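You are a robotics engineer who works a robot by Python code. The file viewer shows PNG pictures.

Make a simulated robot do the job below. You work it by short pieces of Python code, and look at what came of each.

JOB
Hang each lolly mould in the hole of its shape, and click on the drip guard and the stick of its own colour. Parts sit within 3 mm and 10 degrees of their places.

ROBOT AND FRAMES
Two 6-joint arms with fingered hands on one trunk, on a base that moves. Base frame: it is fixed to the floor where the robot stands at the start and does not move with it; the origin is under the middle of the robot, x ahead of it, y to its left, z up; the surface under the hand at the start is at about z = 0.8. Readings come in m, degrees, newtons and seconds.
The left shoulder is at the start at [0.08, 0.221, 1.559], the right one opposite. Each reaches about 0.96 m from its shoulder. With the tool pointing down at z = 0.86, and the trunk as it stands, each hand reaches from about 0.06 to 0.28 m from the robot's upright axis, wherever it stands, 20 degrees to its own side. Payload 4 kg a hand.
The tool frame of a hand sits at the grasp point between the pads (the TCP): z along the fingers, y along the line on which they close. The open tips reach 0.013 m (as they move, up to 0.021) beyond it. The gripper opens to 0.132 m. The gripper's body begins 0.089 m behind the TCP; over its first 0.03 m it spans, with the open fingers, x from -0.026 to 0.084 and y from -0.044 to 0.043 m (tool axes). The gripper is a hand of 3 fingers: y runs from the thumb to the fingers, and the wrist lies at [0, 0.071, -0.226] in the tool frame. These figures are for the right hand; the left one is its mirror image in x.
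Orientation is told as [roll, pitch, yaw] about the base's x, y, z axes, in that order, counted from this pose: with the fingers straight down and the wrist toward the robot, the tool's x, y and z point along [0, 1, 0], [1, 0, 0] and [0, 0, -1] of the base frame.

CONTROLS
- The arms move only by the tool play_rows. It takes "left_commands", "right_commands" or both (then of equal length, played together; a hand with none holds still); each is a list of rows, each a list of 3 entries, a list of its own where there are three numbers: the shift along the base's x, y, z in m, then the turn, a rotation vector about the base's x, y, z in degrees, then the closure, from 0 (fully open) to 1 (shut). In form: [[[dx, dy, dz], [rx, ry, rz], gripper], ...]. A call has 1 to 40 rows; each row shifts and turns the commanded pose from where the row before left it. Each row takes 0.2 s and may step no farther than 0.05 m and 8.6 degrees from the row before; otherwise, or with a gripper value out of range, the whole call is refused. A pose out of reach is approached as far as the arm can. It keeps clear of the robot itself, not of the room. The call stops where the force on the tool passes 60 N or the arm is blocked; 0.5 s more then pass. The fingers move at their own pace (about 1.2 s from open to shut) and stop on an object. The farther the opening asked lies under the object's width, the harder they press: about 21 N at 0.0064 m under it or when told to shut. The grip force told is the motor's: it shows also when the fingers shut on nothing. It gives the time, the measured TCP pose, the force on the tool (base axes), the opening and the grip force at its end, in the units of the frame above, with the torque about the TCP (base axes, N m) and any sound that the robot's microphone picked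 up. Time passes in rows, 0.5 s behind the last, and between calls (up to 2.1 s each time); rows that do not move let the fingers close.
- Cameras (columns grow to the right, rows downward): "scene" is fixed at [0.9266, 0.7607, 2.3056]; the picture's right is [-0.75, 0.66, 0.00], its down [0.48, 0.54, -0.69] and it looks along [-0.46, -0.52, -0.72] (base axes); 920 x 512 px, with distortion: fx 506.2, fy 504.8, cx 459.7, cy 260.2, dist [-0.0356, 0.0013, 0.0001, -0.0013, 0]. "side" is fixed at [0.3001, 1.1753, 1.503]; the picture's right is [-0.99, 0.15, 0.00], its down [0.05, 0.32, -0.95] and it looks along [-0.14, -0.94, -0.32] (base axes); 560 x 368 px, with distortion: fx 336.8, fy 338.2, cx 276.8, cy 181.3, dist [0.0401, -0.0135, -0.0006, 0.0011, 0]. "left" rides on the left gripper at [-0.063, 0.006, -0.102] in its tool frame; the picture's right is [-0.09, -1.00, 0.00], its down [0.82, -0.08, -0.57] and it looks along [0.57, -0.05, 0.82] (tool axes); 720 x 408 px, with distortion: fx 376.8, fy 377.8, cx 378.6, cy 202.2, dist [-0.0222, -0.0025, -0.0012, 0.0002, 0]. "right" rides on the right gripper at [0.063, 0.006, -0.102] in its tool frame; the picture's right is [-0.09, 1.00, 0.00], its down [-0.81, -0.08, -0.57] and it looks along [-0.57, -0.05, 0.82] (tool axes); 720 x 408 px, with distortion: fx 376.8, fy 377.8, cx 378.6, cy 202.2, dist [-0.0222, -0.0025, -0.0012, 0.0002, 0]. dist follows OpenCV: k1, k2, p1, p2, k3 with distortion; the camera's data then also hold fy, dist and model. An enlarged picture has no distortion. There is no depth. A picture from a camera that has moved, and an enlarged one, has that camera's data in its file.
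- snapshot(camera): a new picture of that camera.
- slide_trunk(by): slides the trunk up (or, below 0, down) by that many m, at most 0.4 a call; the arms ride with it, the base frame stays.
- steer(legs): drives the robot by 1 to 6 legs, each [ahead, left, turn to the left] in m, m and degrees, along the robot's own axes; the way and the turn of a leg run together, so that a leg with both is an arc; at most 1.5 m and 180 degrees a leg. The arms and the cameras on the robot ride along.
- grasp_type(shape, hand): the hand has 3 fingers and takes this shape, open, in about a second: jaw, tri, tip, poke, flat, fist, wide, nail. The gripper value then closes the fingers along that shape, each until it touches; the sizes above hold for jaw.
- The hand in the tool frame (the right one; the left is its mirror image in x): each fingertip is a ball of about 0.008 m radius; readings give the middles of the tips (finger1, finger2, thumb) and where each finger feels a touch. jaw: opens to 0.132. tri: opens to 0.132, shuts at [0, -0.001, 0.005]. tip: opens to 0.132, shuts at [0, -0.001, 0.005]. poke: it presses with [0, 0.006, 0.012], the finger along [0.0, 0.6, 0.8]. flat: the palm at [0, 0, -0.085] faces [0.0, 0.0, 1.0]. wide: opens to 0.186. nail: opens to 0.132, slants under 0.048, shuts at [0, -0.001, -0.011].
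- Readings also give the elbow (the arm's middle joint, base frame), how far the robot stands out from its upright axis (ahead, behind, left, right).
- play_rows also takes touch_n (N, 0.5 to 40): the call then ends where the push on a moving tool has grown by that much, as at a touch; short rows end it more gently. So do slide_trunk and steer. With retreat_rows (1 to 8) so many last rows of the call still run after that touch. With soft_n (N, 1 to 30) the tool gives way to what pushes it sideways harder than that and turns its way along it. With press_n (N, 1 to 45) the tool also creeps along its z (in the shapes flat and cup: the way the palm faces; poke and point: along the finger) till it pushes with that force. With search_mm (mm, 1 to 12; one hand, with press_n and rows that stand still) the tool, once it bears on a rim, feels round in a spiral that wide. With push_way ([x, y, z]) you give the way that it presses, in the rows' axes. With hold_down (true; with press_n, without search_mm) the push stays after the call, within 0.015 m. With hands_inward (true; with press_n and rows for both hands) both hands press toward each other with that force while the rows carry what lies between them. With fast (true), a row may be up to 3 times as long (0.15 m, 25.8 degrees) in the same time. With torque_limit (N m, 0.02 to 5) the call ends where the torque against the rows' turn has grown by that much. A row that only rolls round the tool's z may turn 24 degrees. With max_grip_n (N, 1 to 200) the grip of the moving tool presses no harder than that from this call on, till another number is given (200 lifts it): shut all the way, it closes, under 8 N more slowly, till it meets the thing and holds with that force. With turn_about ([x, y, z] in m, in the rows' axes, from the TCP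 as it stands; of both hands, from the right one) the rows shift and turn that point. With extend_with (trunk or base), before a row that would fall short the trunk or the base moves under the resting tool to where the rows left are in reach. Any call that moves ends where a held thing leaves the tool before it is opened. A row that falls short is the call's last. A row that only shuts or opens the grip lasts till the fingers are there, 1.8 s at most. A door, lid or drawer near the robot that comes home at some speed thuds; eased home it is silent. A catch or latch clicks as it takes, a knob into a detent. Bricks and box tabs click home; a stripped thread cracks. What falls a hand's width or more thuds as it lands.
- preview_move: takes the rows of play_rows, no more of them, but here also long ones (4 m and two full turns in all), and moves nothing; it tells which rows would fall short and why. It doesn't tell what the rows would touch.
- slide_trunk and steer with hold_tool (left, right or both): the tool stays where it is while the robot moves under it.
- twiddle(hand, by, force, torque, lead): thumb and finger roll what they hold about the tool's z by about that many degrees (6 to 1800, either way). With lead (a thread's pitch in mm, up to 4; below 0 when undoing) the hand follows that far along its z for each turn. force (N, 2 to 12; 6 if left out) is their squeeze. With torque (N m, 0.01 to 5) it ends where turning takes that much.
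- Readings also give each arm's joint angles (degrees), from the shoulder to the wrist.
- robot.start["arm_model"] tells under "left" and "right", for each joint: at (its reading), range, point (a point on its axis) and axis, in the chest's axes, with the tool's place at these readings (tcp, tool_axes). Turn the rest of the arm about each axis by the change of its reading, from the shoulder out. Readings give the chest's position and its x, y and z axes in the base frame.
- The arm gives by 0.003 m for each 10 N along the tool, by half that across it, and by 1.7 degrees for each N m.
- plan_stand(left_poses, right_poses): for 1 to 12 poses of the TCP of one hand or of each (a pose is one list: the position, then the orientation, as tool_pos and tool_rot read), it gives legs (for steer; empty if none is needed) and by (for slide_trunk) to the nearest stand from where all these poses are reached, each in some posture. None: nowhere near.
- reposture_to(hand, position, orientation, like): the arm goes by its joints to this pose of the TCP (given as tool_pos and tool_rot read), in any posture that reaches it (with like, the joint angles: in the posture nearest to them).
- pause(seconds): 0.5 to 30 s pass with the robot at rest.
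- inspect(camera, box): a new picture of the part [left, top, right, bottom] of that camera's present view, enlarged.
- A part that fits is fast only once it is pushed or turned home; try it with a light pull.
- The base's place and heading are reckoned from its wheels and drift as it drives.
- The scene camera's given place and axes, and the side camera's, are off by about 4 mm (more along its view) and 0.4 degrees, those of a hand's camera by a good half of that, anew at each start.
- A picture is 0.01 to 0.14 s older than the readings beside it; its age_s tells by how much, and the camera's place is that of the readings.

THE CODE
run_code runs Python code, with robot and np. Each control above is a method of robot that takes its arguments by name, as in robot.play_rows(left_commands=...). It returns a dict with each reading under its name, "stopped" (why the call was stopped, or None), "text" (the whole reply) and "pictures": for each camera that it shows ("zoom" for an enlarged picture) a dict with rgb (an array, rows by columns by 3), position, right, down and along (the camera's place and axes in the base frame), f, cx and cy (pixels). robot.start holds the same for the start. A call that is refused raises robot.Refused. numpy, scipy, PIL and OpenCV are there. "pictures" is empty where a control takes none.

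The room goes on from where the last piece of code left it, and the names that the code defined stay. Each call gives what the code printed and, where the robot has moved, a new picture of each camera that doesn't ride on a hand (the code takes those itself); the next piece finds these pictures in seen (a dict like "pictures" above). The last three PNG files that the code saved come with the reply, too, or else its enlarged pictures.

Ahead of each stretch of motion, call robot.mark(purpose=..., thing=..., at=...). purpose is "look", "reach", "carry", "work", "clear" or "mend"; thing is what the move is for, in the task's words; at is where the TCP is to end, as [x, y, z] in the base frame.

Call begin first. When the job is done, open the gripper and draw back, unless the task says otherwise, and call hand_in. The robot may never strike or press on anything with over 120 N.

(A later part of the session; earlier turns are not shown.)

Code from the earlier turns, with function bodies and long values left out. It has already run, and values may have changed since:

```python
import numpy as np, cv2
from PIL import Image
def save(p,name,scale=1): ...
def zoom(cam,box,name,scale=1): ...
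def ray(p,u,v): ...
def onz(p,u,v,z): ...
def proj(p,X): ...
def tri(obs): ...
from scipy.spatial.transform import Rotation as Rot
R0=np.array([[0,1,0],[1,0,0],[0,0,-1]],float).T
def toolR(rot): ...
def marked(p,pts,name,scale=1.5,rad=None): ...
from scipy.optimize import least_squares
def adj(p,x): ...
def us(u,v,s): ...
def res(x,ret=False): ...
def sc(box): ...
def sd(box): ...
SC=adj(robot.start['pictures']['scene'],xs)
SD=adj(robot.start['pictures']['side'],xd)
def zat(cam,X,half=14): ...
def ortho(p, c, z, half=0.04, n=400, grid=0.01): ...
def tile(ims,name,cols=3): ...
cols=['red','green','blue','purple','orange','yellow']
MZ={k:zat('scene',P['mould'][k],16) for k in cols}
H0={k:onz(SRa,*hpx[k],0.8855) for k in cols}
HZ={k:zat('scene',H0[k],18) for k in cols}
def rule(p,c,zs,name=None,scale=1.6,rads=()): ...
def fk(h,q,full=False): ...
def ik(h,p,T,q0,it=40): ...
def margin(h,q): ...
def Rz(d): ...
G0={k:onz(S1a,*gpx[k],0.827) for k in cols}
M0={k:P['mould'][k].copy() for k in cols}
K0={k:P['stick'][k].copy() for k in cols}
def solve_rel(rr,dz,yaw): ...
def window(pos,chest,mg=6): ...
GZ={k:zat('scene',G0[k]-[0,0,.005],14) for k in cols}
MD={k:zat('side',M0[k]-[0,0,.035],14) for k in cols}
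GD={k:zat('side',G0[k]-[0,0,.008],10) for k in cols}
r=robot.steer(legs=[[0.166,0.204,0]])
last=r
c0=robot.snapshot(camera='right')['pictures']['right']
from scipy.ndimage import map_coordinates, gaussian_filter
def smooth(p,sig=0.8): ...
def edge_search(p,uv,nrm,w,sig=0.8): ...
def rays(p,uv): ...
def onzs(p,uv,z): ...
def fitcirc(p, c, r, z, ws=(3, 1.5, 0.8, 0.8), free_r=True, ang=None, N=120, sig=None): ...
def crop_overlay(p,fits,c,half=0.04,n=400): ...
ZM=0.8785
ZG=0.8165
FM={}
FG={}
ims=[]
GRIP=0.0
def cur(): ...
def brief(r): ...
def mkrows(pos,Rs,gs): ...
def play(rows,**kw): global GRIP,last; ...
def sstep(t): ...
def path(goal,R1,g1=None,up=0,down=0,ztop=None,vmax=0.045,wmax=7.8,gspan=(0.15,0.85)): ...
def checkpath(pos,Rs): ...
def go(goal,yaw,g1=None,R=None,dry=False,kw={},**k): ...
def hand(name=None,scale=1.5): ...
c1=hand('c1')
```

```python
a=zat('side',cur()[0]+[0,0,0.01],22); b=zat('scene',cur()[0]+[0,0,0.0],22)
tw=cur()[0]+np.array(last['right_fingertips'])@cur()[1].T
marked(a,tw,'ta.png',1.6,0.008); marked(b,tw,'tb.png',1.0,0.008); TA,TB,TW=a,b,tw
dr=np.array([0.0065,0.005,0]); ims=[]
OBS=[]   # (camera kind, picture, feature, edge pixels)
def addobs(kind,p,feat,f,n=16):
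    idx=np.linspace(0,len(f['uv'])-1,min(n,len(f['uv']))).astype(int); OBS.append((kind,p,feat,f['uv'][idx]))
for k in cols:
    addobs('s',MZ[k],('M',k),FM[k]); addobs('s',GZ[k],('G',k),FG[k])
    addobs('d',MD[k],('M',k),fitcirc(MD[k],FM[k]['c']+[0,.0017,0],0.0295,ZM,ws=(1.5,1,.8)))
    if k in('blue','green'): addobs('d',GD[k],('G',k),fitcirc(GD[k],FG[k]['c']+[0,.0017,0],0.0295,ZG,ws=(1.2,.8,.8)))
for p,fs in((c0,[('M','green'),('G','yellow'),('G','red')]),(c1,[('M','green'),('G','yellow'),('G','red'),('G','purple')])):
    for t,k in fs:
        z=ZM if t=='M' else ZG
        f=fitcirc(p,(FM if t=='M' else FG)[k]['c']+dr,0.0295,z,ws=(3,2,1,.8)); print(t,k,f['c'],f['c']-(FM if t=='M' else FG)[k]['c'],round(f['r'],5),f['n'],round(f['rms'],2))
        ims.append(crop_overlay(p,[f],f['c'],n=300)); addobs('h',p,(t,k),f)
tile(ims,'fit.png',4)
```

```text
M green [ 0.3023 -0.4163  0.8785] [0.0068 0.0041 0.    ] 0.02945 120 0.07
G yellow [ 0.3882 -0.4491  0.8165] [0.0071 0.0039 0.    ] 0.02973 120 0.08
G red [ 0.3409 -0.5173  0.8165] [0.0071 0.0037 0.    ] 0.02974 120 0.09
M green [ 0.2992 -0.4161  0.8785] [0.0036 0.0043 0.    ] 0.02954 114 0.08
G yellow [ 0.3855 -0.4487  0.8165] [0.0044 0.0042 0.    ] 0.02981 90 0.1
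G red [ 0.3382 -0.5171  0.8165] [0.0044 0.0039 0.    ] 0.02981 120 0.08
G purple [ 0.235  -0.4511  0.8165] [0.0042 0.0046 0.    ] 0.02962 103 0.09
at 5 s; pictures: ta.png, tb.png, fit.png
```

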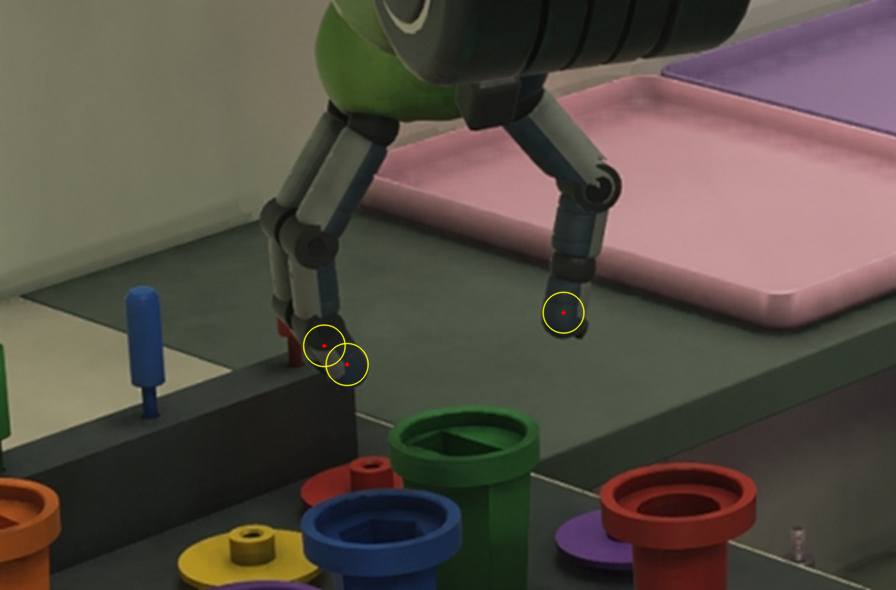

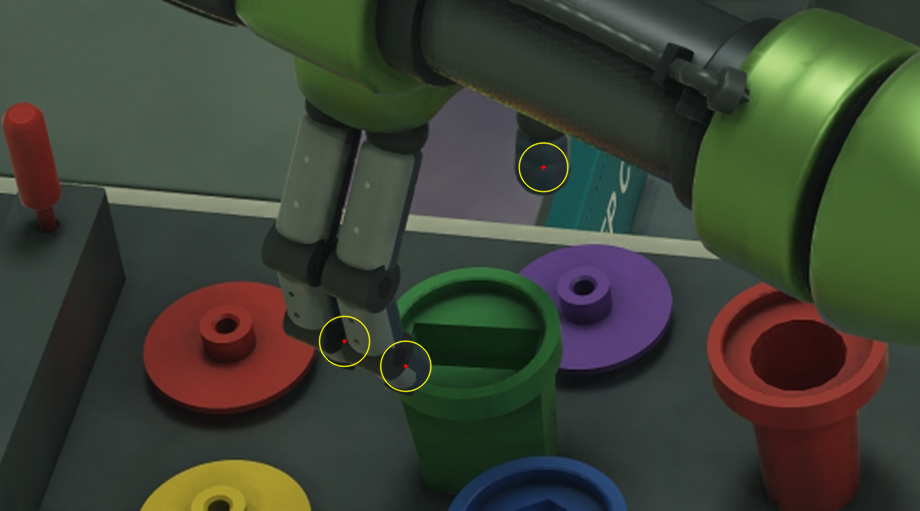

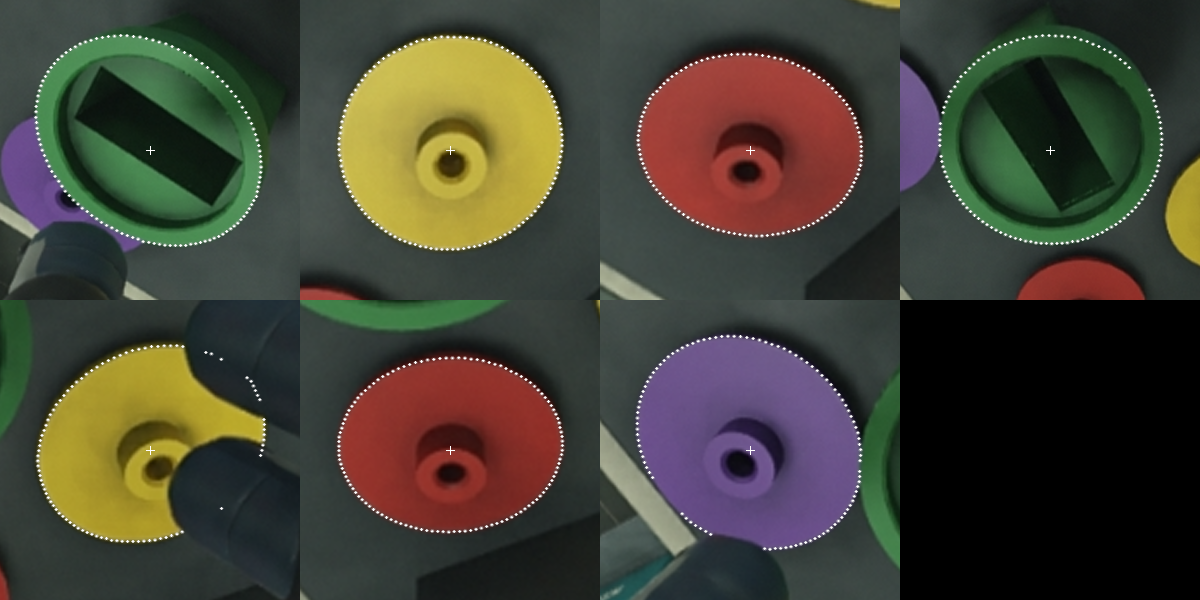

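```python
def sphere_outline(p,X,r=0.008,N=60):
    d=X-p['position']; D=np.linalg.norm(d); d/=D; e1=np.cross(d,[0.3,0.5,0.8]); e1/=np.linalg.norm(e1); e2=np.cross(d,e1)
    t=np.linspace(0,2*np.pi,N,endpoint=False); rr=r*np.sqrt(1-(r/D)**2)
    return proj(p,X-d*r*r/D+rr*(np.cos(t)[:,None]*e1+np.sin(t)[:,None]*e2))
def overlay(p,uvs,box=None,s_=3,gamma=1.0):
    im=(255*(p['rgb']/255.)**gamma).astype(np.uint8)
    if box is None: box=[0,0,im.shape[1],im.shape[0]]
    im=cv2.resize(np.ascontiguousarray(im[box[1]:box[3],box[0]:box[2]]),None,fx=s_,fy=s_,interpolation=cv2.INTER_CUBIC)
    for uv in uvs:
        for q in np.atleast_2d(uv):
            q=(q-box[:2]+.5)*s_-.5
            if np.abs(q).max()<9000: cv2.circle(im,(int(q[0]*16),int(q[1]*16)),16,(255,255,0),-1,cv2.LINE_AA,4)
    return im
tp=np.array([[0.012,0.046,0.005],[-0.012,0.046,0.005],[0,-0.047,0.004]])
tw=c1['tool'][0]+tp@c1['tool'][1].T
Image.fromarray(overlay(c1,[sphere_outline(c1,X) for X in tw],[170,60,620,270],3,0.6)).save('o1.png')
for p in(c0,c1):
    T=p['tool'][1]; print(T.T@(p['position']-p['tool'][0]),T.T@p['right'],T.T@p['along'],p['age_s'])
```

```text
[ 0.0647  0.0067 -0.1014] [-0.0932  0.9956 -0.0017] [-0.5717 -0.0521  0.8188] 0.029
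[ 0.0636  0.0064 -0.1006] [-0.0913  0.9959  0.0001] [-0.5727 -0.0526  0.8181] 0.039
at 5 s; pictures: o1.png
```

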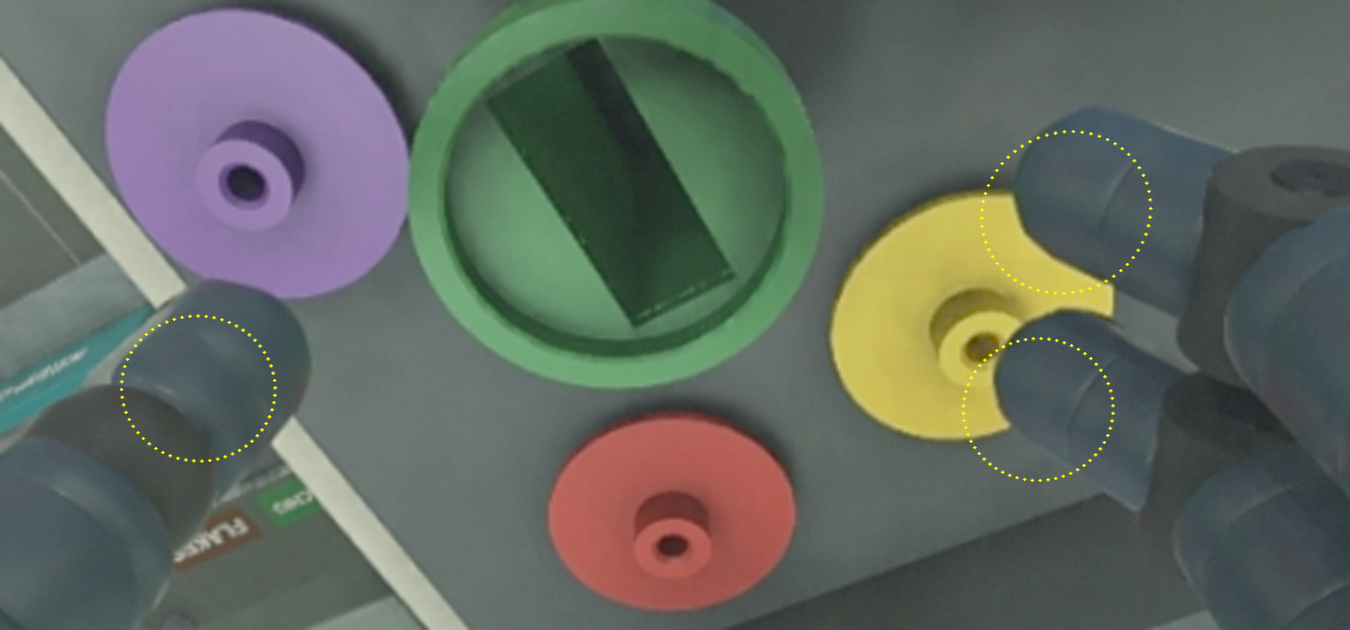

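```python
def reg(n,R_,a0=0): t=np.radians(a0+np.arange(n)*360/n); return np.stack([R_*np.cos(t),R_*np.sin(t)],1)
HS={'green':np.array([[.0247,.0127],[-.0247,.0127],[-.0247,-.0127],[.0247,-.0127]]),'blue':reg(6,.0213),'purple':np.array([[.0285,0],[0,.0188],[-.0285,0],[0,-.0188]]),
    'orange':reg(3,.0284,30),'yellow':reg(4,.0250,45),'red':reg(16,.0197)}
MS={'green':np.array([[.0209,.0091],[-.0209,.0091],[-.0209,-.0091],[.0209,-.0091]]),'blue':reg(6,.017),'purple':np.array([[.0214,0],[0,.0146],[-.0214,0],[0,-.0146]]),
    'orange':reg(3,.0206,30),'yellow':reg(4,.0198,45),'red':reg(16,.0158)}
MANG={'green':-45.4,'blue':-16.5,'purple':-68.3,'orange':10.4,'yellow':54.5,'red':0}
def r2(a): a=np.radians(a); return np.array([[np.cos(a),-np.sin(a)],[np.sin(a),np.cos(a)]])
def pdist(Q,V,c,a):
    q=(Q-c)@r2(a); E=np.roll(V,-1,0)-V; n=np.stack([E[:,1],-E[:,0]],1); n/=np.linalg.norm(n,axis=1)[:,None]
    return (q@n.T-(V*n).sum(1)).max(1)
def fitpoly(p,V,c,a,z,ws=(3,1.5,.8,.6),free_a=True,free_o=True,sig=None):
    c=np.array(c[:2],float); o=0.; ppm=p['f']/((np.r_[c,z]-p['position'])@p['along'])/1000; sig=sig or (0.7 if ppm<3 else 1.2)
    m_=max(3,96//len(V)); t=np.linspace(.15,.85,m_)[None,:,None]; E=np.roll(V,-1,0)-V
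    L=(V[:,None]+t*E[:,None]).reshape(-1,2); D=np.repeat(E/np.linalg.norm(E,axis=1)[:,None],m_,0)
    for w in ws:
        X=lambda q:np.c_[q@r2(a).T+c,np.full(len(q),z)]
        L2=L+o*np.c_[D[:,1],-D[:,0]]
        uv=proj(p,X(L2)); tg=proj(p,X(L2+D*1e-4))-uv; nr=np.c_[tg[:,1],-tg[:,0]]; nr/=np.linalg.norm(nr,axis=1)[:,None]
        e,good,b=edge_search(p,uv,nr,max(1.5,w*ppm),sig); Q=onzs(p,e[good],z)[:,:2]; a0=a
        s_=least_squares(lambda x:np.r_[(pdist(Q,V,x[:2],x[2])-x[3])*1000,(x[2]-a0)*(0.01 if free_a else 30),x[3]*(1000 if free_o else 1e5)],np.r_[c,a,o],loss='cauchy',f_scale=max(.15,w*.2),x_scale=[.001,.001,1,.001])
        c,a,o=s_.x[:2],s_.x[2],s_.x[3]
    fun=s_.fun[:-2]; inl=np.abs(fun)<.4
    return dict(c=np.r_[c,z],a=a,o=o,uv=e[good][inl],n=int(inl.sum()),rms=float(np.sqrt(np.mean(fun[inl]**2))))
ZH=0.885; FH={}; ims=[]; HD={k:zat('side',H0[k],10) for k in cols}
for k in cols:
    f=fitpoly(HZ[k],HS[k],H0[k],50,ZH,ws=(1.2,.8,.6)); FH[k]=f; addobs('s',HZ[k],('H',k),f,20); ims.append(crop_overlay(HZ[k],[f],f['c'],n=300))
    print(k,f['c'],round(f['a'],2),round(f['o'],5),f['n'],round(f['rms'],2))
for k in cols:
    f=fitpoly(HD[k],HS[k],FH[k]['c']+[0,.002,0],50,ZH,ws=(1.5,.8,.6),free_a=False,free_o=False); ims.append(crop_overlay(HD[k],[f],f['c'],n=300)); FH[k]['side']=f
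    print(k,f['c']-FH[k]['c'],f['n'],round(f['rms'],2))
tile(ims,'fit.png',4)
for k in cols[1:]:
    f=fitpoly(MZ[k],MS[k],FM[k]['c'],MANG[k],ZM-0.007,ws=(1.2,.8,.6)); print('mould',k,f['c']-FM[k]['c'],round(f['a'],2),round(f['o'],5),f['n']); MANG[k]=f['a']
```

```text
red [0.7197 0.0842 0.885 ] 49.82 6e-05 91 0.06
green [0.7796 0.034  0.885 ] 49.95 2e-05 96 0.08
blue [ 0.7292 -0.0256  0.885 ] 49.99 1e-05 95 0.08
purple [ 0.6789 -0.0854  0.885 ] 49.82 -8e-05 96 0.03
orange [0.6695 0.0244 0.885 ] 49.94 -1e-05 95 0.07
yellow [ 0.6192 -0.0353  0.885 ] 49.92 2e-05 96 0.05
red [ 0.0007 -0.0007  0.    ] 96 0.1
green [ 0.0004 -0.0004  0.    ] 96 0.1
blue [ 0.0005 -0.0008  0.    ] 96 0.12
purple [ 0.0006 -0.001   0.    ] 91 0.16
orange [ 0.0007 -0.0009  0.    ] 96 0.06
yellow [ 0.0007 -0.0011  0.    ] 96 0.11
mould green [ 0.     -0.0001 -0.007 ] -45.07 0.00011 89
mould blue [-0.     0.    -0.007] -16.64 0.00015 96
mould purple [-0.    -0.    -0.007] -68.42 7e-05 96
mould orange [-0.0001  0.     -0.007 ] 10.41 0.00028 96
mould yellow [ 0.     0.    -0.007] 54.31 0.0001 96
at 5 s; pictures: fit.png
```

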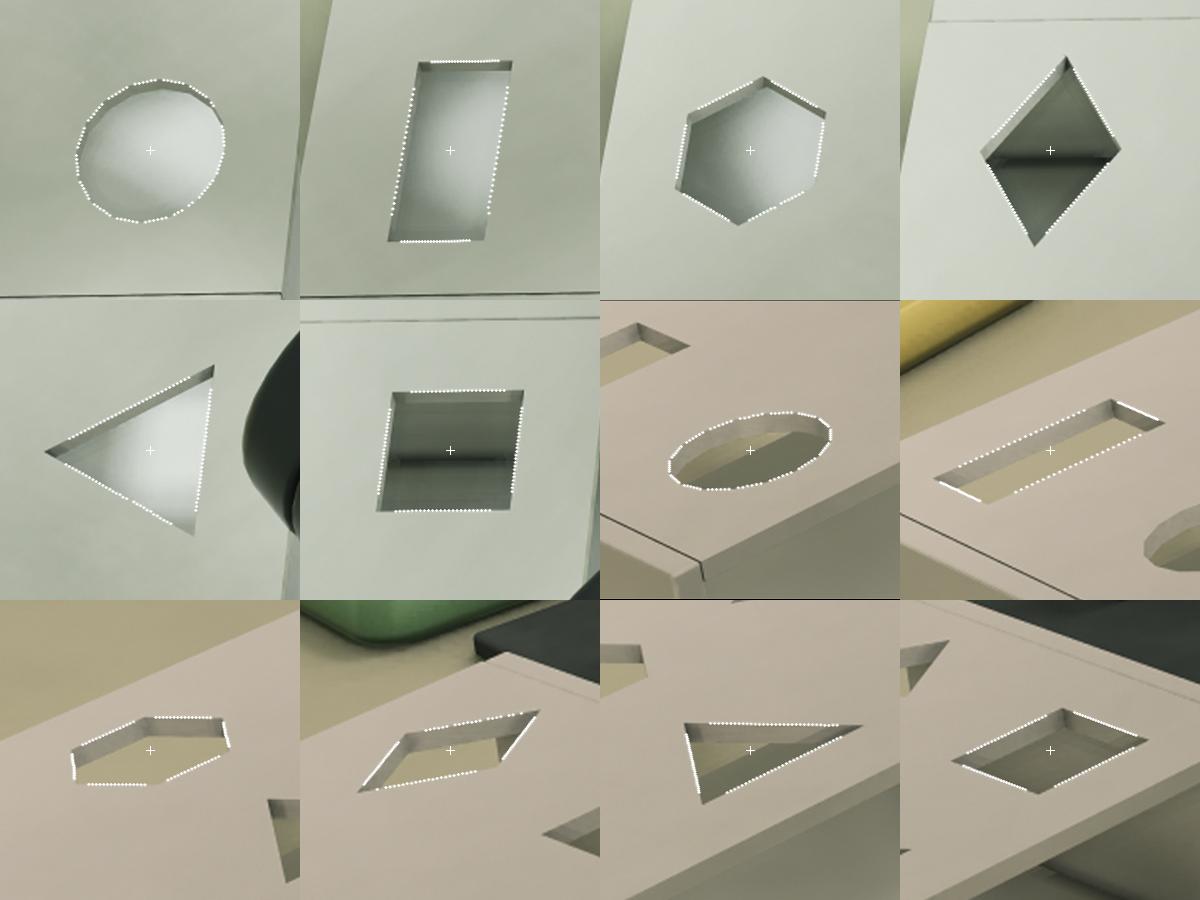

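```python
for k in cols: addobs('d',HD[k],('H',k),FH[k]['side'],20)
WC=np.array([0.5,-0.2,0.87])
al=np.array([-0.5722,-0.0524,0.8184]); al/=np.linalg.norm(al); rt=np.array([-0.0922,0.9957,-0.0008]); rt-=al*(rt@al); rt/=np.linalg.norm(rt)
MR=np.stack([rt,np.cross(al,rt),al],1); MP=np.array([0.0634,0.0063,-0.1016])
def camR(p): return np.stack([p['right'],p['down'],p['along']],1)
def setcam(p,o,R): q=dict(p); q['position']=o; q['right'],q['down'],q['along']=R[:,0],R[:,1],R[:,2]; return q
def rv2(v): return cv2.Rodrigues(np.array(v,float))[0]
def fixadj(p,x):
    R=rv2(x[3:]); return WC+R@(p['position']-WC)+x[:3], R@camR(p)
def handcam(tp_,tR,dm): return tp_+tR@(MP+dm[:3]), tR@rv2(dm[3:])@MR
def norm_xy(p,uv):
    q=dict(p); q['along'],q['right'],q['down']=np.array([0,0,1.]),np.array([1.,0,0]),np.array([0,1.,0]); return rays(q,uv)
def meanpose(p):
    # mean of the tool reading and of the pose that the camera's data imply
    R2=camR(p)@MR.T; U,_,Vt=np.linalg.svd(R2+p['tool'][1]); R=U@Vt
    return (p['tool'][0]+p['position']-R@MP)/2,R
TIPOBS=[(c1,tp[2],(247.0,179.0)),(c1,tp[0],(536,123)),(c1,tp[1],(526.3,187))]
FIXTIP=[('d',TA,c1,tp[2],us(566,316,1.6)),('d',TA,c1,tp[0],us(348,360,1.6)),('s',TB,c1,tp[2],(541,170)),('s',TB,c1,tp[0],(402,366)),('s',TB,c1,tp[1],(342,340))]
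INHAND=[]  # (picture, edge pixels, radius, expected centre xy in the tool frame)
BA=dict(s=np.zeros(6),d=np.zeros(6),m=np.zeros(6),z={'M':ZM,'G':ZG,'H':ZH},ang=49.9,xy={},pose={})
for k in cols:
    BA['xy']['M',k]=FM[k]['c'][:2].copy();BA['xy']['G',k]=FG[k]['c'][:2].copy();BA['xy']['H',k]=FH[k]['c'][:2].copy()
def runBA(show=True):
    pics=[]
    for o in OBS:
        if o[0]=='h' and not any(o[1] is q for q in pics): pics.append(o[1])
    pid={id(p):i for i,p in enumerate(pics)}; mp=[meanpose(p) for p in pics]
    feats=list(BA['xy']); fid={f:i for i,f in enumerate(feats)}; zs=list(BA['z'])
    N=[norm_xy(o[1],o[3]) for o in OBS]; NT=[norm_xy(t[0],t[2])[0] for t in TIPOBS]; NF=[norm_xy(t[1],t[4])[0] for t in FIXTIP]; NI=[norm_xy(t[0],t[1]) for t in INHAND]
    x0=np.r_[BA['s'],BA['d'],BA['m'],[BA['z'][t] for t in zs],np.radians(BA['ang']),np.concatenate([BA['xy'][f] for f in feats]),np.concatenate([BA['pose'].get(id(p),np.zeros(6)) for p in pics])]
    i1=18+len(zs); i2=i1+1+2*len(feats)
    def f(x):
        fx={'s':x[:6],'d':x[6:12]}; dm=x[12:18]; z=dict(zip(zs,x[18:i1])); ang=np.degrees(x[i1]); xy=x[i1+1:i2].reshape(-1,2); ps=x[i2:].reshape(-1,6)
        r=[x[:3]/.004,x[3:6]/.006,x[6:9]/.004,x[9:12]/.006,dm[:3]/.003,dm[3:]/.004,(ps[:,:3]/.0007).ravel(),(ps[:,3:]/.002).ravel()]
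        TP=[(mp[i][0]+ps[i,:3],rv2(ps[i,3:])@mp[i][1]) for i in range(len(pics))]; HC=[handcam(*t,dm) for t in TP]
        FC={c:fixadj(SC if c=='s' else SD,fx[c]) for c in 'sd'}
        for o,n in zip(OBS,N):
            c,R=HC[pid[id(o[1])]] if o[0]=='h' else FC[o[0]]
            d=n@R.T; t=o[2][0]; Q=(c+d*((z[t]-c[2])/d[:,2])[:,None])[:,:2]; cc=xy[fid[o[2]]]
            e=pdist(Q,HS[o[2][1]],cc,ang) if t=='H' else np.linalg.norm(Q-cc,axis=1)-0.0295
            r.append(e/(0.0006 if o[0]=='d' else 0.0004))
        cm,Rm=handcam(np.zeros(3),np.eye(3),dm)
        for t,n in zip(TIPOBS,NT):
            d=Rm@n; d/=np.linalg.norm(d); v=t[1]-cm; r.append((v-d*(v@d))/.0008)
        for t,n in zip(INHAND,NI):
            d=n@Rm.T; Q=cm+d*((t[3][2]-cm[2])/d[:,2])[:,None]; r.append((np.linalg.norm(Q[:,:2]-t[3][:2],axis=1)-t[2])/.0015)
        for t,n in zip(FIXTIP,NF):
            c,R=FC[t[0]]; d=R@n; d/=np.linalg.norm(d); T=TP[pid[id(t[2])]]; v=T[0]+T[1]@t[3]-c; r.append((v-d*(v@d))/.0012)
        return np.concatenate(r)
    s_=least_squares(f,x0,x_scale=.002,loss='soft_l1',max_nfev=12); x=s_.x
    BA.update(s=x[:6],d=x[6:12],m=x[12:18],z=dict(zip(zs,x[18:i1])),ang=np.degrees(x[i1]))
    for f_,v in zip(feats,x[i1+1:i2].reshape(-1,2)): BA['xy'][f_]=v
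    for p,v in zip(pics,x[i2:].reshape(-1,6)): BA['pose'][id(p)]=v
    if show:
        for c in 'sdm': print(c,BA[c][:3]*1000,np.degrees(BA[c][3:]))
        print(BA['z'],BA['ang'],'rms',np.sqrt(np.mean(s_.fun**2)))
        for p in pics: v=BA['pose'][id(p)]; print('  pose corr',np.round(v[:3]*1000,1),np.round(np.degrees(v[3:]),2))
def truepose(p):
    o,R=meanpose(p); v=BA['pose'].get(id(p),np.zeros(6)); return o+v[:3],rv2(v[3:])@R
def hc(p): return setcam(p,*handcam(*truepose(p),BA['m']))
def fc(p,c): return setcam(p,*fixadj(p,BA[c]))
import time; t0=time.time(); runBA(); print(time.time()-t0)
print(BA['xy']['M','green'],truepose(c0)[0],truepose(c1)[0],c1['tool'][0])
```

```text
s [0.5483 0.5057 0.2823] [ 0.0559 -0.1851  0.033 ]
d [ 1.0314 -0.2437  0.9731] [-0.0118 -0.1603  0.0659]
m [-2.5224 -3.5415 -0.0199] [ 0.1108  0.1632 -0.0092]
{'M': np.float64(0.8788731745394999), 'G': np.float64(0.8174135670826799), 'H': np.float64(0.8876416096510141)} 49.876708514236704 rms 0.2618020056909261
  pose corr [-1.5 -0.2  0.1] [ 0.03  0.03 -0.01]
  pose corr [ 0.4  0.  -0.2] [ 0.04 -0.02 -0.01]
1.8813273906707764
[ 0.2967 -0.4192] [ 0.3794 -0.4201  0.9412] [ 0.3    -0.4123  0.9263] [ 0.2996 -0.4124  0.9269]
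at 5 s; pictures: none, as the robot has not moved
```

```python
EST=None
def cur():
    return EST if EST is not None else (np.array(last['right_tool_pos']),toolR(last['right_tool_rot']))
def reading(): return np.array(last['right_tool_pos']),toolR(last['right_tool_rot'])
def rpy(R): return np.round(Rot.from_matrix(R@R0.T).as_euler('xyz',degrees=True),2)
def play(rows,**kw):
    global last,GRIP,EST,AIM
    p,R=cur()
    for r_ in rows: p=p+np.array(r_[0]); R=Rot.from_rotvec(r_[1],degrees=True).as_matrix()@R
    last=robot.play_rows(right_commands=rows,**kw); GRIP=rows[-1][2]; EST=None; AIM=(p,R); brief(last)
    print('   reading - aim (mm):',np.round((reading()[0]-p)*1000,1)); return last
def hand(name=None,scale=1.5):
    p=robot.snapshot(camera='right')['pictures']['right']; p['tool']=reading(); p['tips']=np.array(last['right_fingertips'])
    if name: save(p,name+'.png',scale)
    return p
def still(g,n=1): return [[[0,0,0],[0,0,0],g] for _ in range(n)]
EST=truepose(c1)
tgt=np.r_[BA['xy']['M','green'],BA['z']['M']]-toolR([0,0,20])@[0,0.0005,0]
pos,rows=go(tgt,20,down=0.022,dry=True)
play(rows+still(GRIP,1)+still(1.0,2),max_grip_n=10)
print(last['right_fingertips'])
c2=hand('c2')
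```

```text
4 rows; joint margin, min elbow, end q (np.float64(26.9), np.float64(78.8), array([ 73.,   4.,   0.,  79., -40., -82., -88.]))
t 8.2 stop None pos [0.2958, -0.4194, 0.8805] rot [-0.2, 0.0, 19.9] F [0.6, 0.1, 0.5] w 0.0517 grip 9.8 trunk [-0.811, 0.029]
   > right_mean force: [-0.03, -0.06, -0.02]
   > right_touch: [[0.0111, 0.0292, 0.0054], [-0.0099, 0.0292, 0.0073], [0.0012, -0.0278, 0.0039]]
   > right joints allow a turn about the tool's z of: [70.0, -70.0]
   reading - aim (mm): [-0.4 -0.1  1.6]
[[0.0122, 0.0337, 0.0051], [-0.0117, 0.0334, 0.0041], [0.0002, -0.034, 0.0038]]
at 8 s; pictures: scene, side, c2.png
```

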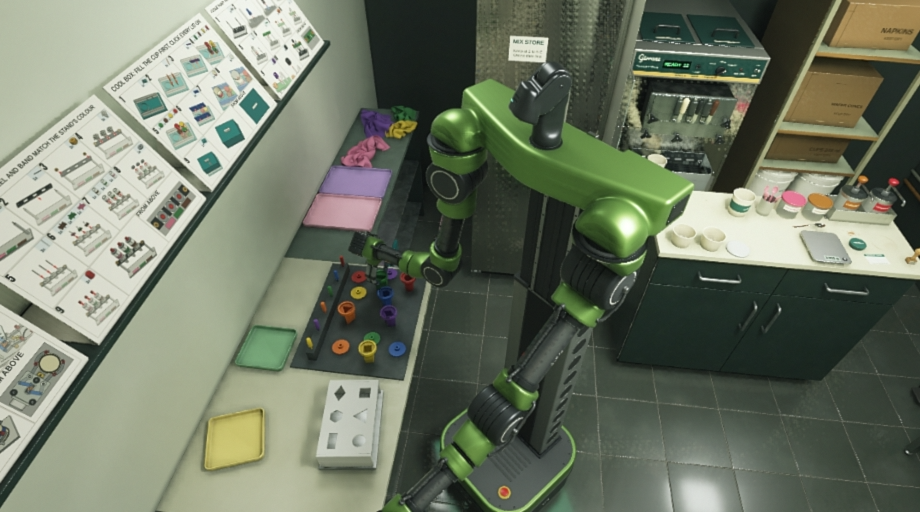

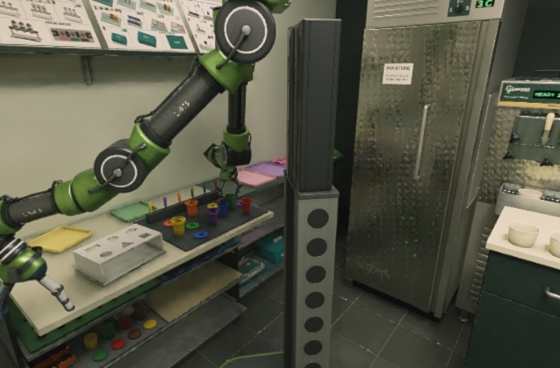

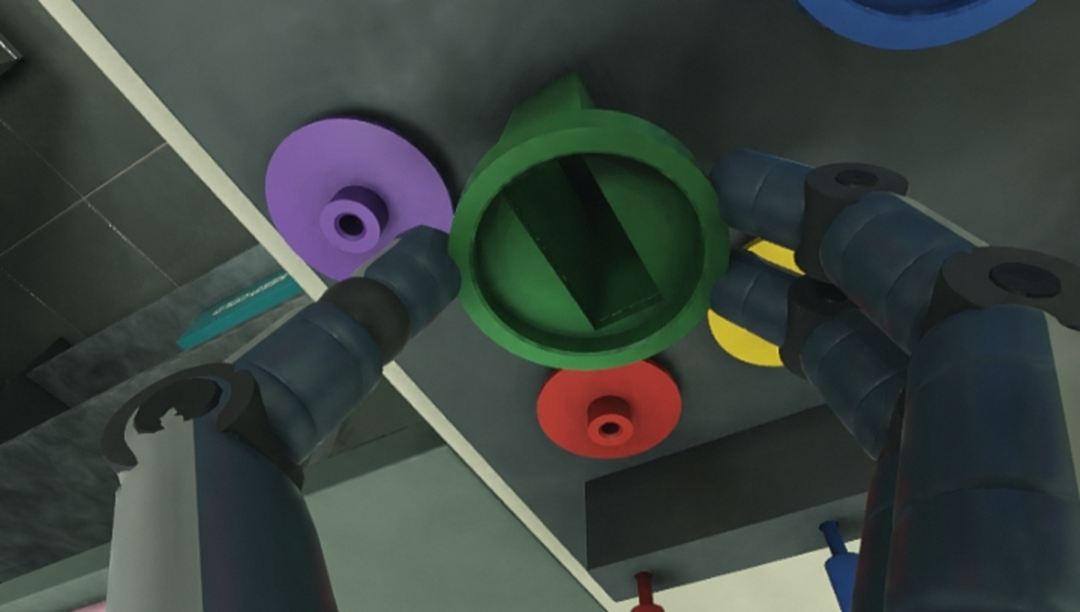

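```python
def toolcam(p): return setcam(p,*handcam(np.zeros(3),np.eye(3),BA['m']))
FL=np.diag([1,-1,-1.])@np.eye(3)
def upcam(p):
    # the camera in a frame at the TCP with z up (axes as the base's when yaw is 0)
    return setcam(p,*handcam(np.zeros(3),R0,BA['m']))
def fit3d(p,circs,c,nrm=(0,0,1),ws=(2.5,1.2,.7,.6),tilt_sig=3.0,N=100):
    """circs: list of (radius, height over c, angles or None); fits centre and axis"""
    x=np.r_[c,nrm[0],nrm[1]].astype(float); x0=x.copy(); ppm=p['f']/((x[:3]-p['position'])@p['along'])/1000; sig=0.7 if ppm<3 else 1.1
    def frame(x):
        n=np.array([x[3],x[4],1.]); n/=np.linalg.norm(n); e1=np.cross([0,1,0],n); e1/=np.linalg.norm(e1); return n,e1,np.cross(n,e1)
    for w in ws:
        n,e1,e2=frame(x); E=[]
        for r_,h,ang in circs:
            th=np.linspace(0,2*np.pi,N,endpoint=False) if ang is None else np.radians(ang)
            X=lambda t:x[:3]+h*n+r_*(np.cos(t)[:,None]*e1+np.sin(t)[:,None]*e2)
            uv=proj(p,X(th)); tg=proj(p,X(th+.01))-uv; nr=np.c_[tg[:,1],-tg[:,0]]; nr/=np.linalg.norm(nr,axis=1)[:,None]
            e,good,b=edge_search(p,uv,nr,max(1.5,w*ppm),sig); E.append((e[good],rays(p,e[good])))
        def f(x):
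            n=frame(x)[0]; out=[]
            for (r_,h,_),(e,d) in zip(circs,E):
                cc=x[:3]+h*n; Q=p['position']+d*(((cc-p['position'])@n)/(d@n))[:,None]; out.append((np.linalg.norm(Q-cc,axis=1)-r_)*1000)
            return np.r_[np.concatenate(out),np.degrees(x[3:]-x0[3:])/tilt_sig*0.3]
        s_=least_squares(f,x,loss='cauchy',f_scale=max(.12,w*.2),x_scale=[.001]*3+[.02]*2); x=s_.x
    fun=s_.fun[:-2]; inl=np.abs(fun)<.35
    return dict(c=x[:3],n_=frame(x)[0],tilt=np.degrees(x[3:]),uv=np.vstack([e for e,_ in E])[inl],n=int(inl.sum()),rms=float(np.sqrt(np.mean(fun[inl]**2))))
def mould_in_hand(p,k,a0,name='ih.png'):
    u=upcam(p); f=fit3d(u,[(0.0295,0,None)],[0,0,0.0])
    f=fit3d(u,[(0.0295,0,None),(0.0252,0,None)],f['c'],f['n_'],ws=(.7,.6))
    cc=f['c']-0.007*f['n_']; g=fitpoly(u,MS[k],cc,a0,cc[2],ws=(2,1,.6))
    print('in hand: rim centre',np.round(f['c']*1000,1),'tilt',np.round(f['tilt'],2),f['n'],round(f['rms'],2),'shape angle',round(g['a'],2),'(expected',round(a0,2),')',np.round((g['c']-cc)*1000,1),g['n'])
    Image.fromarray(crop_overlay(u,[f,g],f['c'],0.05,600)).save(name); return f,g
for p in(c1,):
    for r_ in (0.025,0.0255): print(fitcirc(hc(p),BA['xy']['M','green'],r_,BA['z']['M'],ws=(1,.6))['r'])
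    f=fit3d(hc(p),[(0.0295,0,None),(0.0252,0,None)],np.r_[BA['xy']['M','green'],BA['z']['M']]); print(f['c'],f['tilt'],f['n'],f['rms'])
f,g=mould_in_hand(c2,'green',MANG['green']-20)
def addG(p,keys):
    for k in keys:
        f=fitcirc(hc(p),BA['xy']['G',k],0.0295,BA['z']['G'],ws=(2.5,1.5,.8,.8)); print('G',k,np.round((f['c'][:2]-BA['xy']['G',k])*1000,1),round(f['r'],4),f['n']); addobs('h',p,('G',k),f)
addG(c2,['purple','red']); runBA()
T=truepose(c2); print(T[0],rpy(T[1])); print('mould now',T[0]+T[1]@R0.T@f['c'],BA['xy']['M','green'])
a=fc(zat('side',T[0]-[0,0,0.025],16),'d'); rule(a,BA['xy']['M','green'],[0.807,0.866,0.879],'ta.png',1.6,rads=[(0.0295,BA['z']['M'])]);
```

```text
0.024414528477586482
0.02442915262069672
[ 0.2968 -0.4195  0.8786] [ 0.2056 -0.2852] 134 0.13457786665448174
in hand: rim centre [ 1.2 -1.1 -0.8] tilt [ 1.05 -1.12] 107 0.16 shape angle -65.42 (expected -65.07 ) [-0.1  0.2  0. ] 75
G purple [ 0.5 -0.7] 0.0296 92
G red [ 0.6 -0.9] 0.0296 102
s [0.8989 0.8022 0.6177] [ 0.058  -0.1872  0.0737]
d [1.3346 0.069  1.2329] [-0.0114 -0.1614  0.1069]
m [-2.4566 -3.5468 -0.1803] [ 0.1113  0.2048 -0.0543]
{'M': np.float64(0.8790872405289585), 'G': np.float64(0.8176261634346595), 'H': np.float64(0.887861650368145)} 49.90744502712009 rms 0.25624369011025383
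  pose corr [-1.1 -0.2  0.2] [ 0.01  0.03 -0.02]
  pose corr [ 0.8 -0.1 -0.1] [ 0.01 -0.04 -0.01]
  pose corr [-0.   0.3 -0.2] [0.03 0.02 0.03]
[ 0.2957 -0.4189  0.88  ] [-0.16 -0.01 19.89]
mould now [ 0.2972 -0.4195  0.8792] [ 0.2971 -0.4191]
at 8 s; pictures: ih.png, ta.png
```

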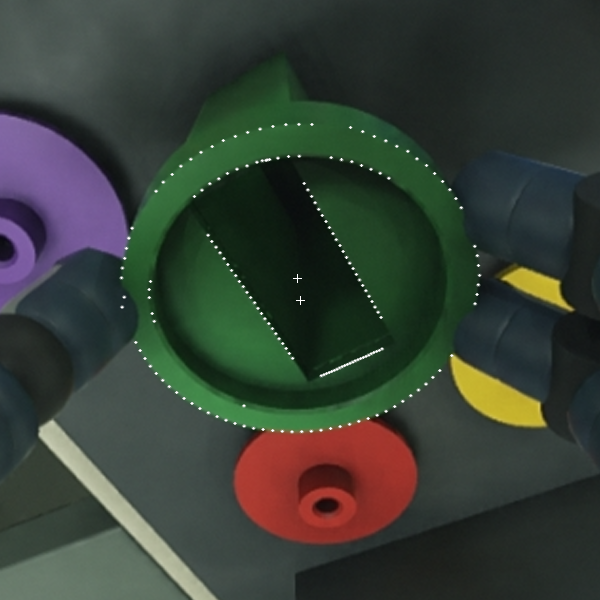

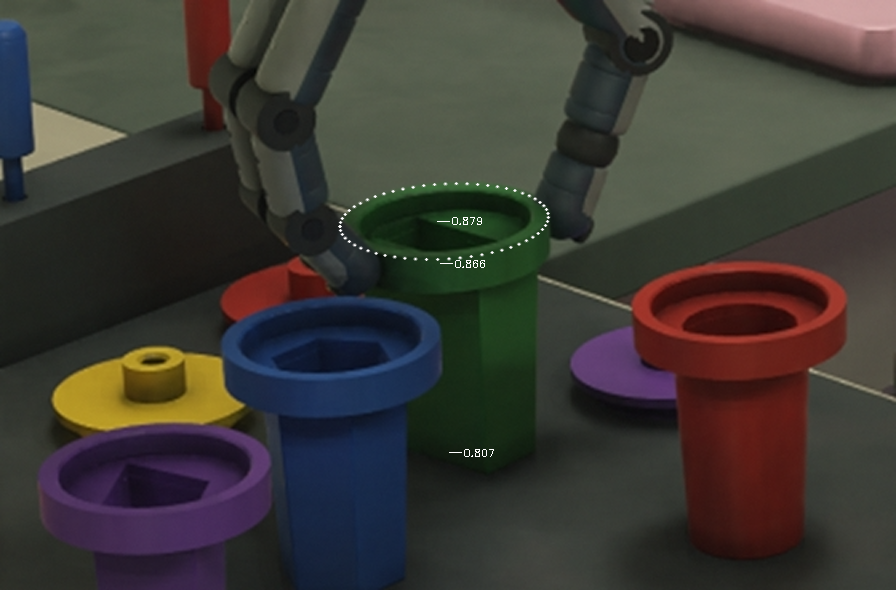

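```python
def mould_in_hand(p,k,a0,name='ih.png'):
    u=upcam(p); f=fit3d(u,[(0.0295,0,None),(0.0244,0,None)],[0.0008,0,-0.0005],ws=(2,1.2,.7,.6))
    cc=f['c']-0.007*f['n_']; g=fitpoly(u,MS[k],cc,a0,cc[2],ws=(2,1,.6))
    print('in hand: rim centre',np.round(f['c']*1000,1),'tilt',np.round(f['tilt'],2),f['n'],round(f['rms'],2),'shape angle',round(g['a'],2),'(expected',round(a0,2),')',np.round((g['c']-cc)*1000,1),g['n'])
    if name: Image.fromarray(crop_overlay(u,[f,g],f['c'],0.05,500)).save(name)
    return f,g
f,g=mould_in_hand(c2,'green',MANG['green']-20,None)
EST=truepose(c2)
hov=np.r_[BA['xy']['H','green'],0.975]-Rz(115.1)@[f['c'][0],f['c'][1],0]
robot.mark(purpose="carry",thing="green lolly mould to the rectangular hole",at=[float(hov[0]),float(hov[1]),0.902])
pos,rows=go(hov,115.1,up=0.07,ztop=1.03,dry=True)
print(np.round(pos,3))
pv=robot.preview_move(right_commands=rows); print(pv['text'])
```

```text
in hand: rim centre [ 1.2 -0.8 -1.1] tilt [ 1.2  -0.05] 159 0.16 shape angle -65.37 (expected -65.07 ) [ 0.  -0.1  0. ] 79
21 rows; joint margin, min elbow, end q (np.float64(10.8), np.float64(71.1), array([ -13.,   21.,    0.,   71.,  -39.,  -84., -101.]))
[[ 0.296 -0.419  0.885]
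 [ 0.296 -0.419  0.902]
 [ 0.296 -0.419  0.924]
 [ 0.296 -0.419  0.945]
 [ 0.312 -0.404  0.974]
 [ 0.342 -0.375  0.987]
 [ 0.373 -0.346  0.996]
 [ 0.405 -0.317  1.002]
 [ 0.436 -0.287  1.006]
 [ 0.468 -0.258  1.009]
 [ 0.5   -0.228  1.012]
 [ 0.532 -0.198  1.013]
 [ 0.563 -0.168  1.014]
 [ 0.595 -0.139  1.013]
 [ 0.627 -0.109  1.012]
 [ 0.659 -0.079  1.01 ]
 [ 0.691 -0.049  1.007]
 [ 0.722 -0.02   1.003]
 [ 0.753  0.009  0.995]
 [ 0.776  0.03   0.984]
 [ 0.78   0.034  0.975]]
every row is in reach
right fingertips at the last pose, as now bent (base frame): [[0.755, 0.06, 0.97], [0.777, 0.07, 0.97], [0.795, 0.003, 0.97]]
at 8 s; pictures: scene, side
```

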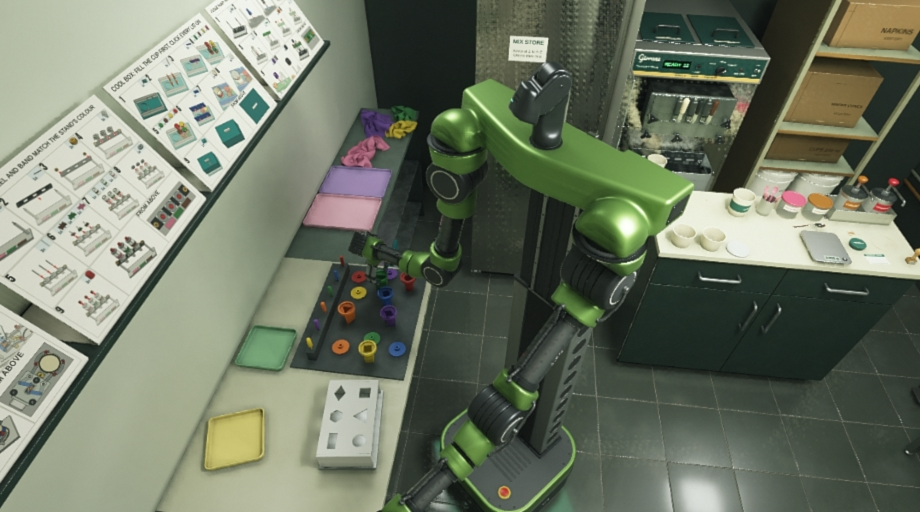

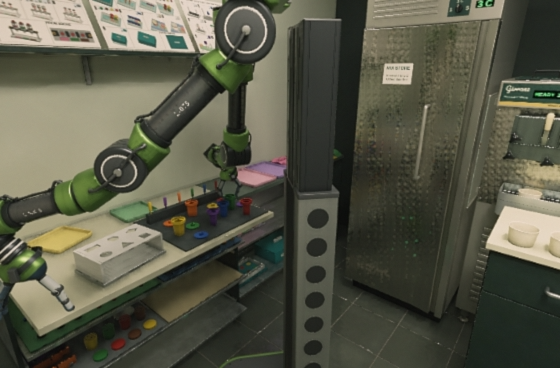

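```python
play(rows+still(1.0,1))
c3=hand('c3')
def addH(p,keys,minn=50):
    ims=[]
    for k in keys:
        X=np.r_[BA['xy']['H',k],BA['z']['H']]; u,v=proj(hc(p),X)[0]
        if not(0<u<720 and 0<v<408): continue
        f=fitpoly(hc(p),HS[k],X,BA['ang'],X[2],ws=(3,2,1,.7)); print('H',k,np.round((f['c']-X)*1000,1),round(f['a'],2),round(f['o']*1000,2),f['n'],round(f['rms'],2))
        ims.append(crop_overlay(hc(p),[f],f['c'],n=300))
        if f['n']>=minn: addobs('h',p,('H',k),f,20)
    return ims
f,g=mould_in_hand(c3,'green',-65.3)
```

```text
t 13.9 stop None pos [0.7818, 0.0338, 0.9754] rot [0.1, -0.3, 115.1] F [0.5, -0.2, 0.2] w 0.0503 grip 10.3 trunk [-0.811, 0.029]
   > right_touch: [[0.0112, 0.0287, 0.005], [-0.0089, 0.0265, 0.0049], [0.0013, -0.0271, 0.0048]]
   > right joints allow a turn about the tool's z of: [70.0, -60.0]
   reading - aim (mm): [ 1.8 -0.5  0.4]
in hand: rim centre [-0.3  0.4 -0.4] tilt [-1.14 -0.23] 67 0.19 shape angle -58.16 (expected -65.3 ) [0.9 0.6 0. ] 33
at 14 s; pictures: scene, side, c3.png, ih.png
```

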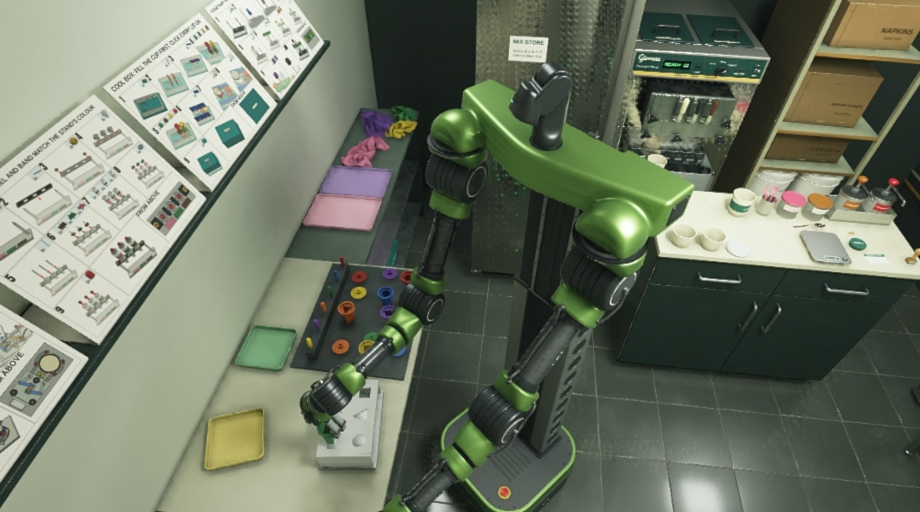

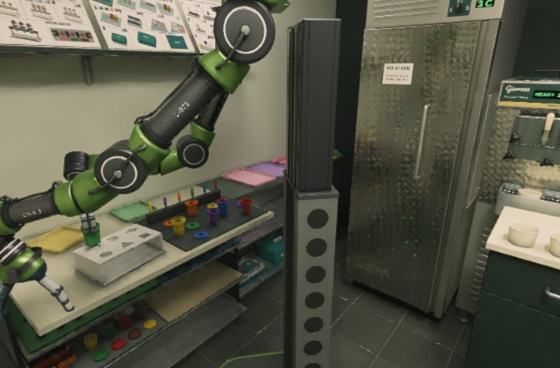

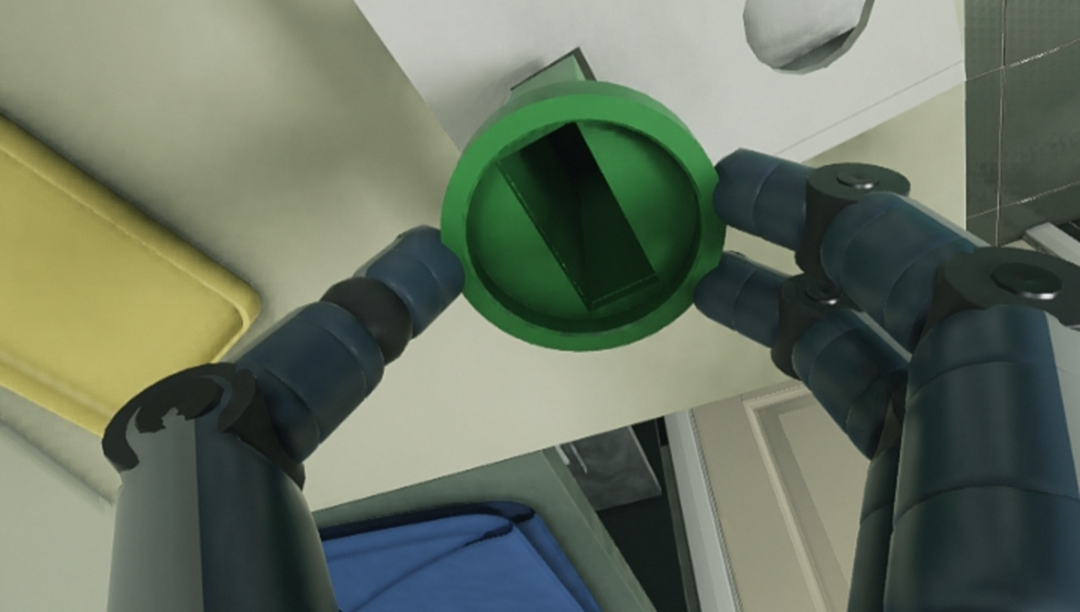

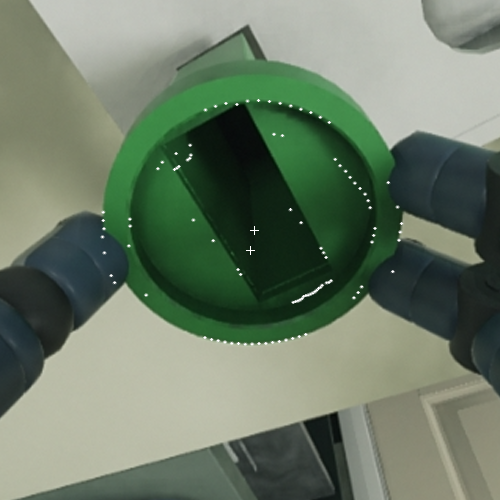

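```python
def mould_in_hand(p,k,a0,name='ih.png'):
    u=upcam(p); best=None
    for dx in (-0.001,0.001):
        for dy in np.arange(-0.006,0.0061,0.002):
            f=fit3d(u,[(0.0295,0,None),(0.0244,0,None)],[dx,dy,-0.001],ws=(1.6,1,.6),N=70)
            if best is None or f['n']>best['n']: best=f
    f=fit3d(u,[(0.0295,0,None),(0.0244,0,None)],best['c'],best['n_'],ws=(.8,.6,.5),tilt_sig=10)
    cc=f['c']-0.007*f['n_']; g=max([fitpoly(u,MS[k],cc,a0+da,cc[2],ws=(1.5,1,.6)) for da in(-5,0,5)],key=lambda g:g['n'])
    print('in hand: rim centre',np.round(f['c']*1000,1),'tilt',np.round(f['tilt'],2),f['n'],round(f['rms'],2),'shape angle',round(g['a'],2),'(expected',round(a0,2),')',np.round((g['c']-cc)*1000,1),g['n'])
    if name: Image.fromarray(crop_overlay(u,[f,g],f['c'],0.05,500)).save(name)
    return f,g
print(last['right_fingertips'])
f,g=mould_in_hand(c3,'green',-65.3)
ims=addH(c3,['red'],30); runBA()
T=truepose(c3); print(T[0],rpy(T[1]))
Rw=T[1]@R0.T; cw=T[0]+Rw@f['c']; nw=Rw@f['n_']; print('rim',cw,'axis',nw,'bottom',cw-0.072*nw,'hole',BA['xy']['H','green'])
def circ3(c,n,r,N=50):
    e1=np.cross([0,1,0],n); e1/=np.linalg.norm(e1); e2=np.cross(n,e1); t=np.linspace(0,2*np.pi,N,endpoint=False); return c+r*(np.cos(t)[:,None]*e1+np.sin(t)[:,None]*e2)
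def poly3(V,c,n,a,m_=8):
    e1=np.cross([0,1,0],n); e1/=np.linalg.norm(e1); e2=np.cross(n,e1); E=np.roll(V,-1,0)-V; L=(V[:,None]+np.linspace(0,1,m_,endpoint=False)[None,:,None]*E[:,None]).reshape(-1,2)@r2(a).T
    return c+L[:,:1]*e1+L[:,1:]*e2
def both(X,pts,half=(17,24),name='fx.png'):
    a=fc(zat('side',X,half[0]),'d'); b=fc(zat('scene',X,half[1]),'s')
    A=overlay(a,[proj(a,q) for q in pts],s_=1.6); B=overlay(b,[proj(b,q) for q in pts],s_=1)
    B=cv2.resize(B,(int(B.shape[1]*A.shape[0]/B.shape[0]),A.shape[0])); Image.fromarray(np.hstack([A,B])).save(name); return a,b
aw=g['a']+rpy(T[1])[2]; up_=np.array([0,0,1.])
a,b=both(cw-[0,0,0.045],[circ3(cw,nw,0.0295),poly3(MS['green'],cw-0.072*nw,nw,aw),poly3(HS['green'],np.r_[BA['xy']['H','green'],BA['z']['H']],up_,BA['ang'])])
```

```text
[[0.0119, 0.0348, 0.0051], [-0.0127, 0.0325, 0.0049], [0.0002, -0.034, 0.0038]]
in hand: rim centre [ 0.6  4.8 -2.5] tilt [1.23 1.96] 159 0.13 shape angle -66.81 (expected -65.3 ) [-0.1 -0.5  0. ] 96
s [0.8989 0.8022 0.6177] [ 0.058  -0.1872  0.0737]
d [1.3346 0.069  1.2329] [-0.0114 -0.1614  0.1069]
m [-2.4566 -3.5468 -0.1803] [ 0.1113  0.2048 -0.0543]
{'M': np.float64(0.8790872405289585), 'G': np.float64(0.8176261634346595), 'H': np.float64(0.887861650368145)} 49.90744502712009 rms 0.25624369011025383
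  pose corr [-1.1 -0.2  0.2] [ 0.01  0.03 -0.02]
  pose corr [ 0.8 -0.1 -0.1] [ 0.01 -0.04 -0.01]
  pose corr [-0.   0.3 -0.2] [0.03 0.02 0.03]
[0.7817 0.0333 0.9745] [  0.07  -0.29 115.17]
rim [0.777  0.0318 0.972 ] axis [-0.0368  0.0008  0.9993] bottom [0.7797 0.0318 0.9   ] hole [0.7802 0.0357]
at 14 s; pictures: ih.png, fx.png
```

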